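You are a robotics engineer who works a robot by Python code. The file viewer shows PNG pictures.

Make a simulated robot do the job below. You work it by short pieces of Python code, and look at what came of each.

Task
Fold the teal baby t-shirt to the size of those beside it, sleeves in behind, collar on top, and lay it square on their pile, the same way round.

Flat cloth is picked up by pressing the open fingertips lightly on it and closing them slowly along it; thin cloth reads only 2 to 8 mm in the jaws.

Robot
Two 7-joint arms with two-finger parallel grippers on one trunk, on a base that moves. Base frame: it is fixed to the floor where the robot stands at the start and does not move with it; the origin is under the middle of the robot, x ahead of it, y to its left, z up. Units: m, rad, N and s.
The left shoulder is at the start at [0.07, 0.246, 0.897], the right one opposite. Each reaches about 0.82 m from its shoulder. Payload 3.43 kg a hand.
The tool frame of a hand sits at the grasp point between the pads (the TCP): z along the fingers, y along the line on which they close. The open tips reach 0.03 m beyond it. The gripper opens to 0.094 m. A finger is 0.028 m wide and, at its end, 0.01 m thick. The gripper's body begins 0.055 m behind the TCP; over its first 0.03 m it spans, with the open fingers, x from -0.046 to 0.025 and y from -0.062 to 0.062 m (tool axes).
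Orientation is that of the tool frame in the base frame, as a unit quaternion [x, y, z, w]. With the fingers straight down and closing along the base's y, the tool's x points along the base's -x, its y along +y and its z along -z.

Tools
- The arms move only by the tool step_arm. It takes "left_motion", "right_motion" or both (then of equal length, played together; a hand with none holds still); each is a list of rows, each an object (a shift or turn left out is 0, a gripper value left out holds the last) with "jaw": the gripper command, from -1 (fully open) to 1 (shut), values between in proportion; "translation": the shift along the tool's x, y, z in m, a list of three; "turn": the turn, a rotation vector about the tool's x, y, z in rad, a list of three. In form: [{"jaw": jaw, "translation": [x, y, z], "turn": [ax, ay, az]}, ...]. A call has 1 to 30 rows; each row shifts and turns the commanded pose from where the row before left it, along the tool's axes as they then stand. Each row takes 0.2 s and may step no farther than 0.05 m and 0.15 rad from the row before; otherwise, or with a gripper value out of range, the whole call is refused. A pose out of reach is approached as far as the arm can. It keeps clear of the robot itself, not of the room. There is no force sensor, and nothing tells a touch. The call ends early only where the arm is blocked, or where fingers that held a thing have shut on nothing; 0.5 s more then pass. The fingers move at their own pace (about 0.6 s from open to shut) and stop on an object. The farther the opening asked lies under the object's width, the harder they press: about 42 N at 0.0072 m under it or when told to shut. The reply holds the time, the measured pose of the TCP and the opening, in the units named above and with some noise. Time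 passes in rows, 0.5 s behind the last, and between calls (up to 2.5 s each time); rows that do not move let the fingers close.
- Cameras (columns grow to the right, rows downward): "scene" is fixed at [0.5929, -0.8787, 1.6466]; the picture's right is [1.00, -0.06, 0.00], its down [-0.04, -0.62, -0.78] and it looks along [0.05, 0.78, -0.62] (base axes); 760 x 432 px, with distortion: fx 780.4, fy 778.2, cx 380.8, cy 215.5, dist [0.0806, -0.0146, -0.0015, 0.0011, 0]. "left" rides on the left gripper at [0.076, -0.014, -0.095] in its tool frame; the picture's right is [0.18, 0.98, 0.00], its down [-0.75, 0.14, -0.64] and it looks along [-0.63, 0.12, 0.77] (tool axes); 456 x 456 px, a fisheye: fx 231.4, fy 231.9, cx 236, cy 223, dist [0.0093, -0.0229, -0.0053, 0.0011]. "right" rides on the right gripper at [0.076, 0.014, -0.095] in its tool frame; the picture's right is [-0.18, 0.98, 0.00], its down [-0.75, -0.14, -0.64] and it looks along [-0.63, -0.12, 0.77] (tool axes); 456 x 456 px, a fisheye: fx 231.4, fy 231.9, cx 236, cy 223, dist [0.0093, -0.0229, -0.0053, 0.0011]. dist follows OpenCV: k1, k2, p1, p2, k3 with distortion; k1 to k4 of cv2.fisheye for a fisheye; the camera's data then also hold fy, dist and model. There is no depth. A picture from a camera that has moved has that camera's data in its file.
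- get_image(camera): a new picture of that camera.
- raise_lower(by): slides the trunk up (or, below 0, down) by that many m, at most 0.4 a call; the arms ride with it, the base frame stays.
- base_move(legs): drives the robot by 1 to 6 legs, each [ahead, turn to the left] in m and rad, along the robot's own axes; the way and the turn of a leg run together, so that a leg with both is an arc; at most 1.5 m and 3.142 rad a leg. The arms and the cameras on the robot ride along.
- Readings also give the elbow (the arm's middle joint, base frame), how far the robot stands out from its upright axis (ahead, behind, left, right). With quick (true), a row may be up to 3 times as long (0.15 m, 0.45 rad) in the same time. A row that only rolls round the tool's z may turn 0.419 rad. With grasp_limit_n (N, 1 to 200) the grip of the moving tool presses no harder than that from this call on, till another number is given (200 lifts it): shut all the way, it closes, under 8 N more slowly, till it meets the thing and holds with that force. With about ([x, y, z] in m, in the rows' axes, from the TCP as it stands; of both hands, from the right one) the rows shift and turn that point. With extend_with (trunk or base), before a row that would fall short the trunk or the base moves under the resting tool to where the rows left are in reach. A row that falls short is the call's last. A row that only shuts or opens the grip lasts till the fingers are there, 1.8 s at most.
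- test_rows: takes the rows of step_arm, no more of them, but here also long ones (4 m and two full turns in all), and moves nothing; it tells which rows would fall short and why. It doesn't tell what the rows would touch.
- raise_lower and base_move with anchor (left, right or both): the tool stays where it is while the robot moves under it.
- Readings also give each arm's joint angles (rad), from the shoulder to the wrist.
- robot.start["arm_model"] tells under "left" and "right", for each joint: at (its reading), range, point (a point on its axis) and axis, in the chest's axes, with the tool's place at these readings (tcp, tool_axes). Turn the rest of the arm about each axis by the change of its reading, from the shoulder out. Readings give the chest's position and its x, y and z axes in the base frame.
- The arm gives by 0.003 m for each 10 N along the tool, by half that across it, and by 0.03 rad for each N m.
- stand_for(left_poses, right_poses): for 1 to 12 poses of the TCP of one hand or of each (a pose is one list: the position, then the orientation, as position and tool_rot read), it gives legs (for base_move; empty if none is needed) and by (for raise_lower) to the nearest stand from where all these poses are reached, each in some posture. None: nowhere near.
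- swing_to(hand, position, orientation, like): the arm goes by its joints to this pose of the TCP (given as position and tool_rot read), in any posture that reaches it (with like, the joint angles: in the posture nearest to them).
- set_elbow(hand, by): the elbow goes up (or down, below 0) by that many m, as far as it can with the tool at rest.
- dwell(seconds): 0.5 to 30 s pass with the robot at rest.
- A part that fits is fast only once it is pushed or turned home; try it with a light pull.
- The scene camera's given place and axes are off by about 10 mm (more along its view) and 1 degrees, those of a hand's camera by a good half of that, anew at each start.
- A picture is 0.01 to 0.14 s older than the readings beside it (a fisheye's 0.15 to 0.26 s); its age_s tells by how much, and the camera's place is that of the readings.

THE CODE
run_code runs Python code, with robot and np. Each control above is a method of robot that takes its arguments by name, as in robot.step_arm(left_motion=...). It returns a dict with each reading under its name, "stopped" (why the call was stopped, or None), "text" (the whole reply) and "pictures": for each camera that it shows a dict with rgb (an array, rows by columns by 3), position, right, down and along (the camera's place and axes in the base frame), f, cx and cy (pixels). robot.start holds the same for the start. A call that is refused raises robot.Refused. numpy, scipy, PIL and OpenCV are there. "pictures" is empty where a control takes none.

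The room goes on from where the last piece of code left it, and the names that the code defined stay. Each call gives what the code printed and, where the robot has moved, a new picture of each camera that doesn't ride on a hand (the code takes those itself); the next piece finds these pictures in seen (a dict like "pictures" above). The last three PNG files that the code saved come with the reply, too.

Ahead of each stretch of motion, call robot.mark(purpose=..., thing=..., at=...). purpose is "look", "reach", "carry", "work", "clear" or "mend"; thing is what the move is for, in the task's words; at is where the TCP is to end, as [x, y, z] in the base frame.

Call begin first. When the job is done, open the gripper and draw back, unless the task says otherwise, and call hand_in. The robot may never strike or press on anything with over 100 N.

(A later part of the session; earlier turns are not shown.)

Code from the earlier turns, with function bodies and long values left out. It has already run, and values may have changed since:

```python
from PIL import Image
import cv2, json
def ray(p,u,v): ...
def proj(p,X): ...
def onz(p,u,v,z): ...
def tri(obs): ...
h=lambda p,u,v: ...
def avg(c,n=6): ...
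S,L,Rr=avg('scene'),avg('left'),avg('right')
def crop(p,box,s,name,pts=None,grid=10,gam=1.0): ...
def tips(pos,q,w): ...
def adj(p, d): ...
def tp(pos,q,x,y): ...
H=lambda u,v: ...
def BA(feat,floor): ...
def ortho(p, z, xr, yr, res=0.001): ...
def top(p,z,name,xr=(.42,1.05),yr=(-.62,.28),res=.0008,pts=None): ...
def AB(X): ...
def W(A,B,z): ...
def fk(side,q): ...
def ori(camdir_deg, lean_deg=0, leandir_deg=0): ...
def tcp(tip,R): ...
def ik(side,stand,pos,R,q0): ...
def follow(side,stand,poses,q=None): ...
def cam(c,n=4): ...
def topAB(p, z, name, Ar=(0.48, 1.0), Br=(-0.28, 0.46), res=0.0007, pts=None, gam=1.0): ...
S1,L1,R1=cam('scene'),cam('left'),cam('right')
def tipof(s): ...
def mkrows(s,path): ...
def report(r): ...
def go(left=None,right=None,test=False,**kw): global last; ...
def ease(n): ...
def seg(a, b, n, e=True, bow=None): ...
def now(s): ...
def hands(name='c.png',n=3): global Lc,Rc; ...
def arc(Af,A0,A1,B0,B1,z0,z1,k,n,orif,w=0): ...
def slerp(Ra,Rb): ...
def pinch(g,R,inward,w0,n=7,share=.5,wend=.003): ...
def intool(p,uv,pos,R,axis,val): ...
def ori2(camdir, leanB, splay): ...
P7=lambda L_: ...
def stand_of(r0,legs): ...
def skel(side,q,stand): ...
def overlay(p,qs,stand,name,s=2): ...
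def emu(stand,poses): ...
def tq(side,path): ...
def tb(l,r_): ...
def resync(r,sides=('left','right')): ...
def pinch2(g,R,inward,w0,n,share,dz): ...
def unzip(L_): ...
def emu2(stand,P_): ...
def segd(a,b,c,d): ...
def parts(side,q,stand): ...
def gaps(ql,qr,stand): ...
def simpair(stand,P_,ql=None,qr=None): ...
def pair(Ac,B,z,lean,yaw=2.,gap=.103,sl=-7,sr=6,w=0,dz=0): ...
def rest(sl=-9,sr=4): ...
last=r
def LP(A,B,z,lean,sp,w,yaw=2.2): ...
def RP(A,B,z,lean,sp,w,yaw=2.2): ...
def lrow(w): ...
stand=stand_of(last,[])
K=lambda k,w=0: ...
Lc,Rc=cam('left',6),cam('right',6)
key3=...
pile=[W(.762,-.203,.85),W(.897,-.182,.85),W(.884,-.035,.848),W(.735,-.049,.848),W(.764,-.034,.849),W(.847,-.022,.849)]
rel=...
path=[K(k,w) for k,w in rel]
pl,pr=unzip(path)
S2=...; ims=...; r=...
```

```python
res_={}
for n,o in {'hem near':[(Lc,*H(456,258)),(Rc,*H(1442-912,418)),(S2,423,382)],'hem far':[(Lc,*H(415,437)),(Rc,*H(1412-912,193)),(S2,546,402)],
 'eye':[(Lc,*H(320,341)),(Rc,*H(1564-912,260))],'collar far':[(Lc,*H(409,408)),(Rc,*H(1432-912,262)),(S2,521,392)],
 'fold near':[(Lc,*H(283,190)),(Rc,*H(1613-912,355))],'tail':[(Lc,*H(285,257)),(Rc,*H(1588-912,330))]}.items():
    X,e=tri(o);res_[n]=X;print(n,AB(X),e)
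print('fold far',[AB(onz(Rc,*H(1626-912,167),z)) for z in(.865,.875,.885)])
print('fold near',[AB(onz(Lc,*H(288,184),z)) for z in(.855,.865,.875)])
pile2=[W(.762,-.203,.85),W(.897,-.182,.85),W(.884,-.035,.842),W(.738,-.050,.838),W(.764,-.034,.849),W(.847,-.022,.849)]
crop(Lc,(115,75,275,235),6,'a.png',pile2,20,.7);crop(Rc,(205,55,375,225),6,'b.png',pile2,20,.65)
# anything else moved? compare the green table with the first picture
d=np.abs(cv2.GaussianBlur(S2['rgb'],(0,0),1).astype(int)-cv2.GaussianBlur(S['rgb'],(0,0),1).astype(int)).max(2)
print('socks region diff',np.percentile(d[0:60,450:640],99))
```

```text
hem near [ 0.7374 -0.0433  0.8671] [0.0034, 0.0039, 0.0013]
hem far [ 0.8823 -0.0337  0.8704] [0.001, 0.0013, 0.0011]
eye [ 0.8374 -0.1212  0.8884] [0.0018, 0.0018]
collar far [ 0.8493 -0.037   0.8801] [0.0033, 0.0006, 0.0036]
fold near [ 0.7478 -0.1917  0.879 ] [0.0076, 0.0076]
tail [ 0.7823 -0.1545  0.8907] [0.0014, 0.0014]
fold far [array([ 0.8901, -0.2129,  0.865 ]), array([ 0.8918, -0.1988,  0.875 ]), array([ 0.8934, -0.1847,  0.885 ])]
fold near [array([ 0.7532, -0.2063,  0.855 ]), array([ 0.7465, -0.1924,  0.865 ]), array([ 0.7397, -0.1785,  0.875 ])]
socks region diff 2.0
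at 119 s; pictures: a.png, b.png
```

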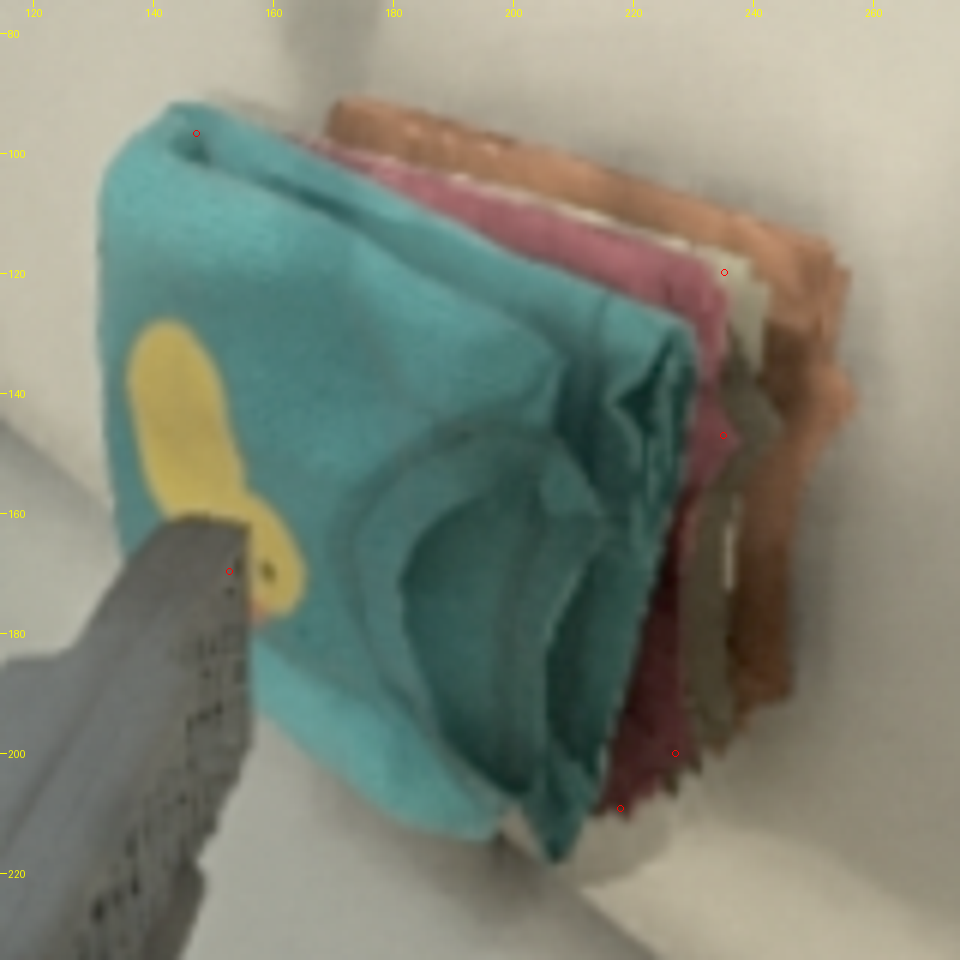

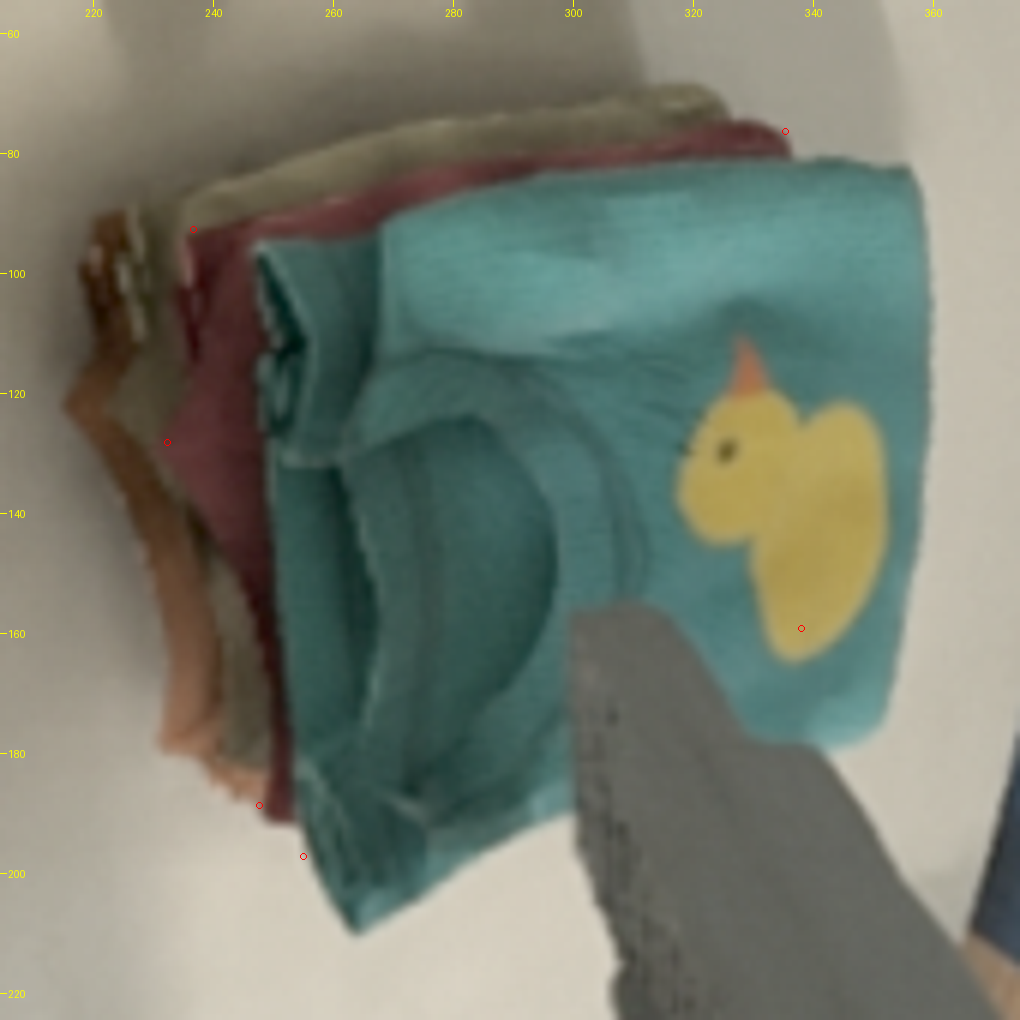

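```python
L0_,R0_=Lc,Rc
hands(n=5)
for a,b,box in((L0_,Lc,(125,85,260,225)),(R0_,Rc,(210,65,365,215))):
    d=np.abs(cv2.GaussianBlur(a['rgb'],(0,0),1).astype(int)-cv2.GaussianBlur(b['rgb'],(0,0),1).astype(int)).max(2)[box[1]:box[3],box[0]:box[2]]
    print('change: mean %.1f, 99%% %.0f'%(d.mean(),np.percentile(d,99)))
print(last['left_width'],last['right_width'])
```

```text
change: mean 2.7, 99% 5
change: mean 2.6, 99% 6
0.0941 0.0937
at 119 s; pictures: c.png
```

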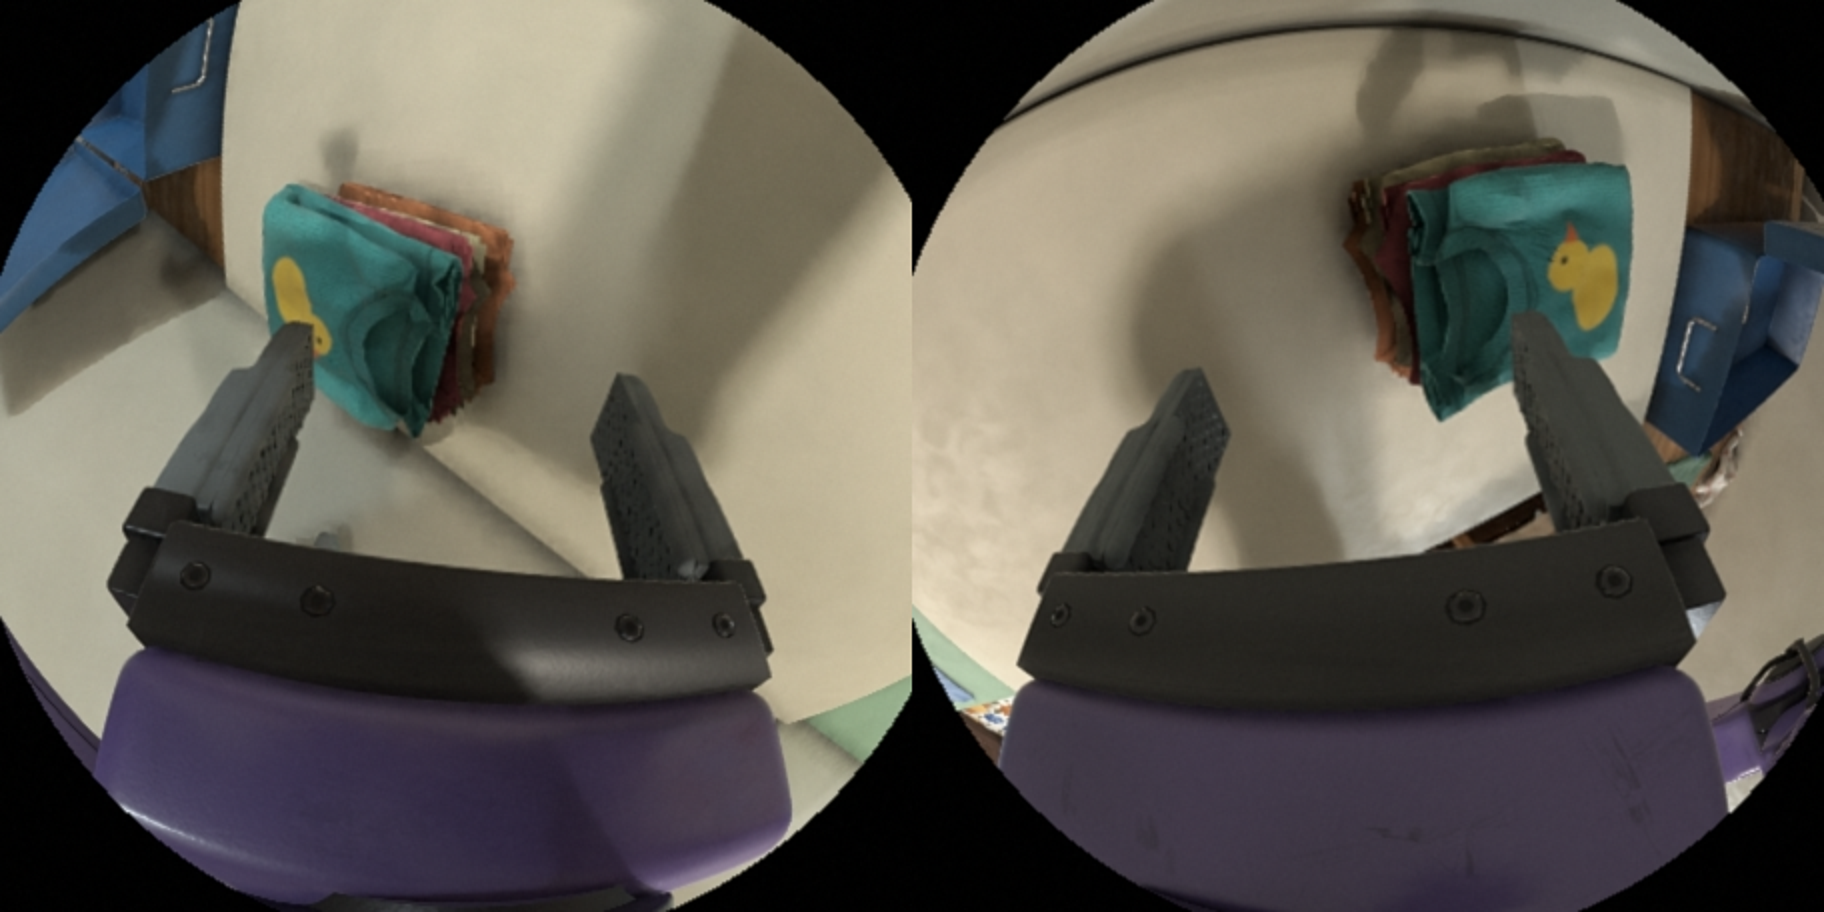

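Request:
hand_in()

```text
Handed in.
```

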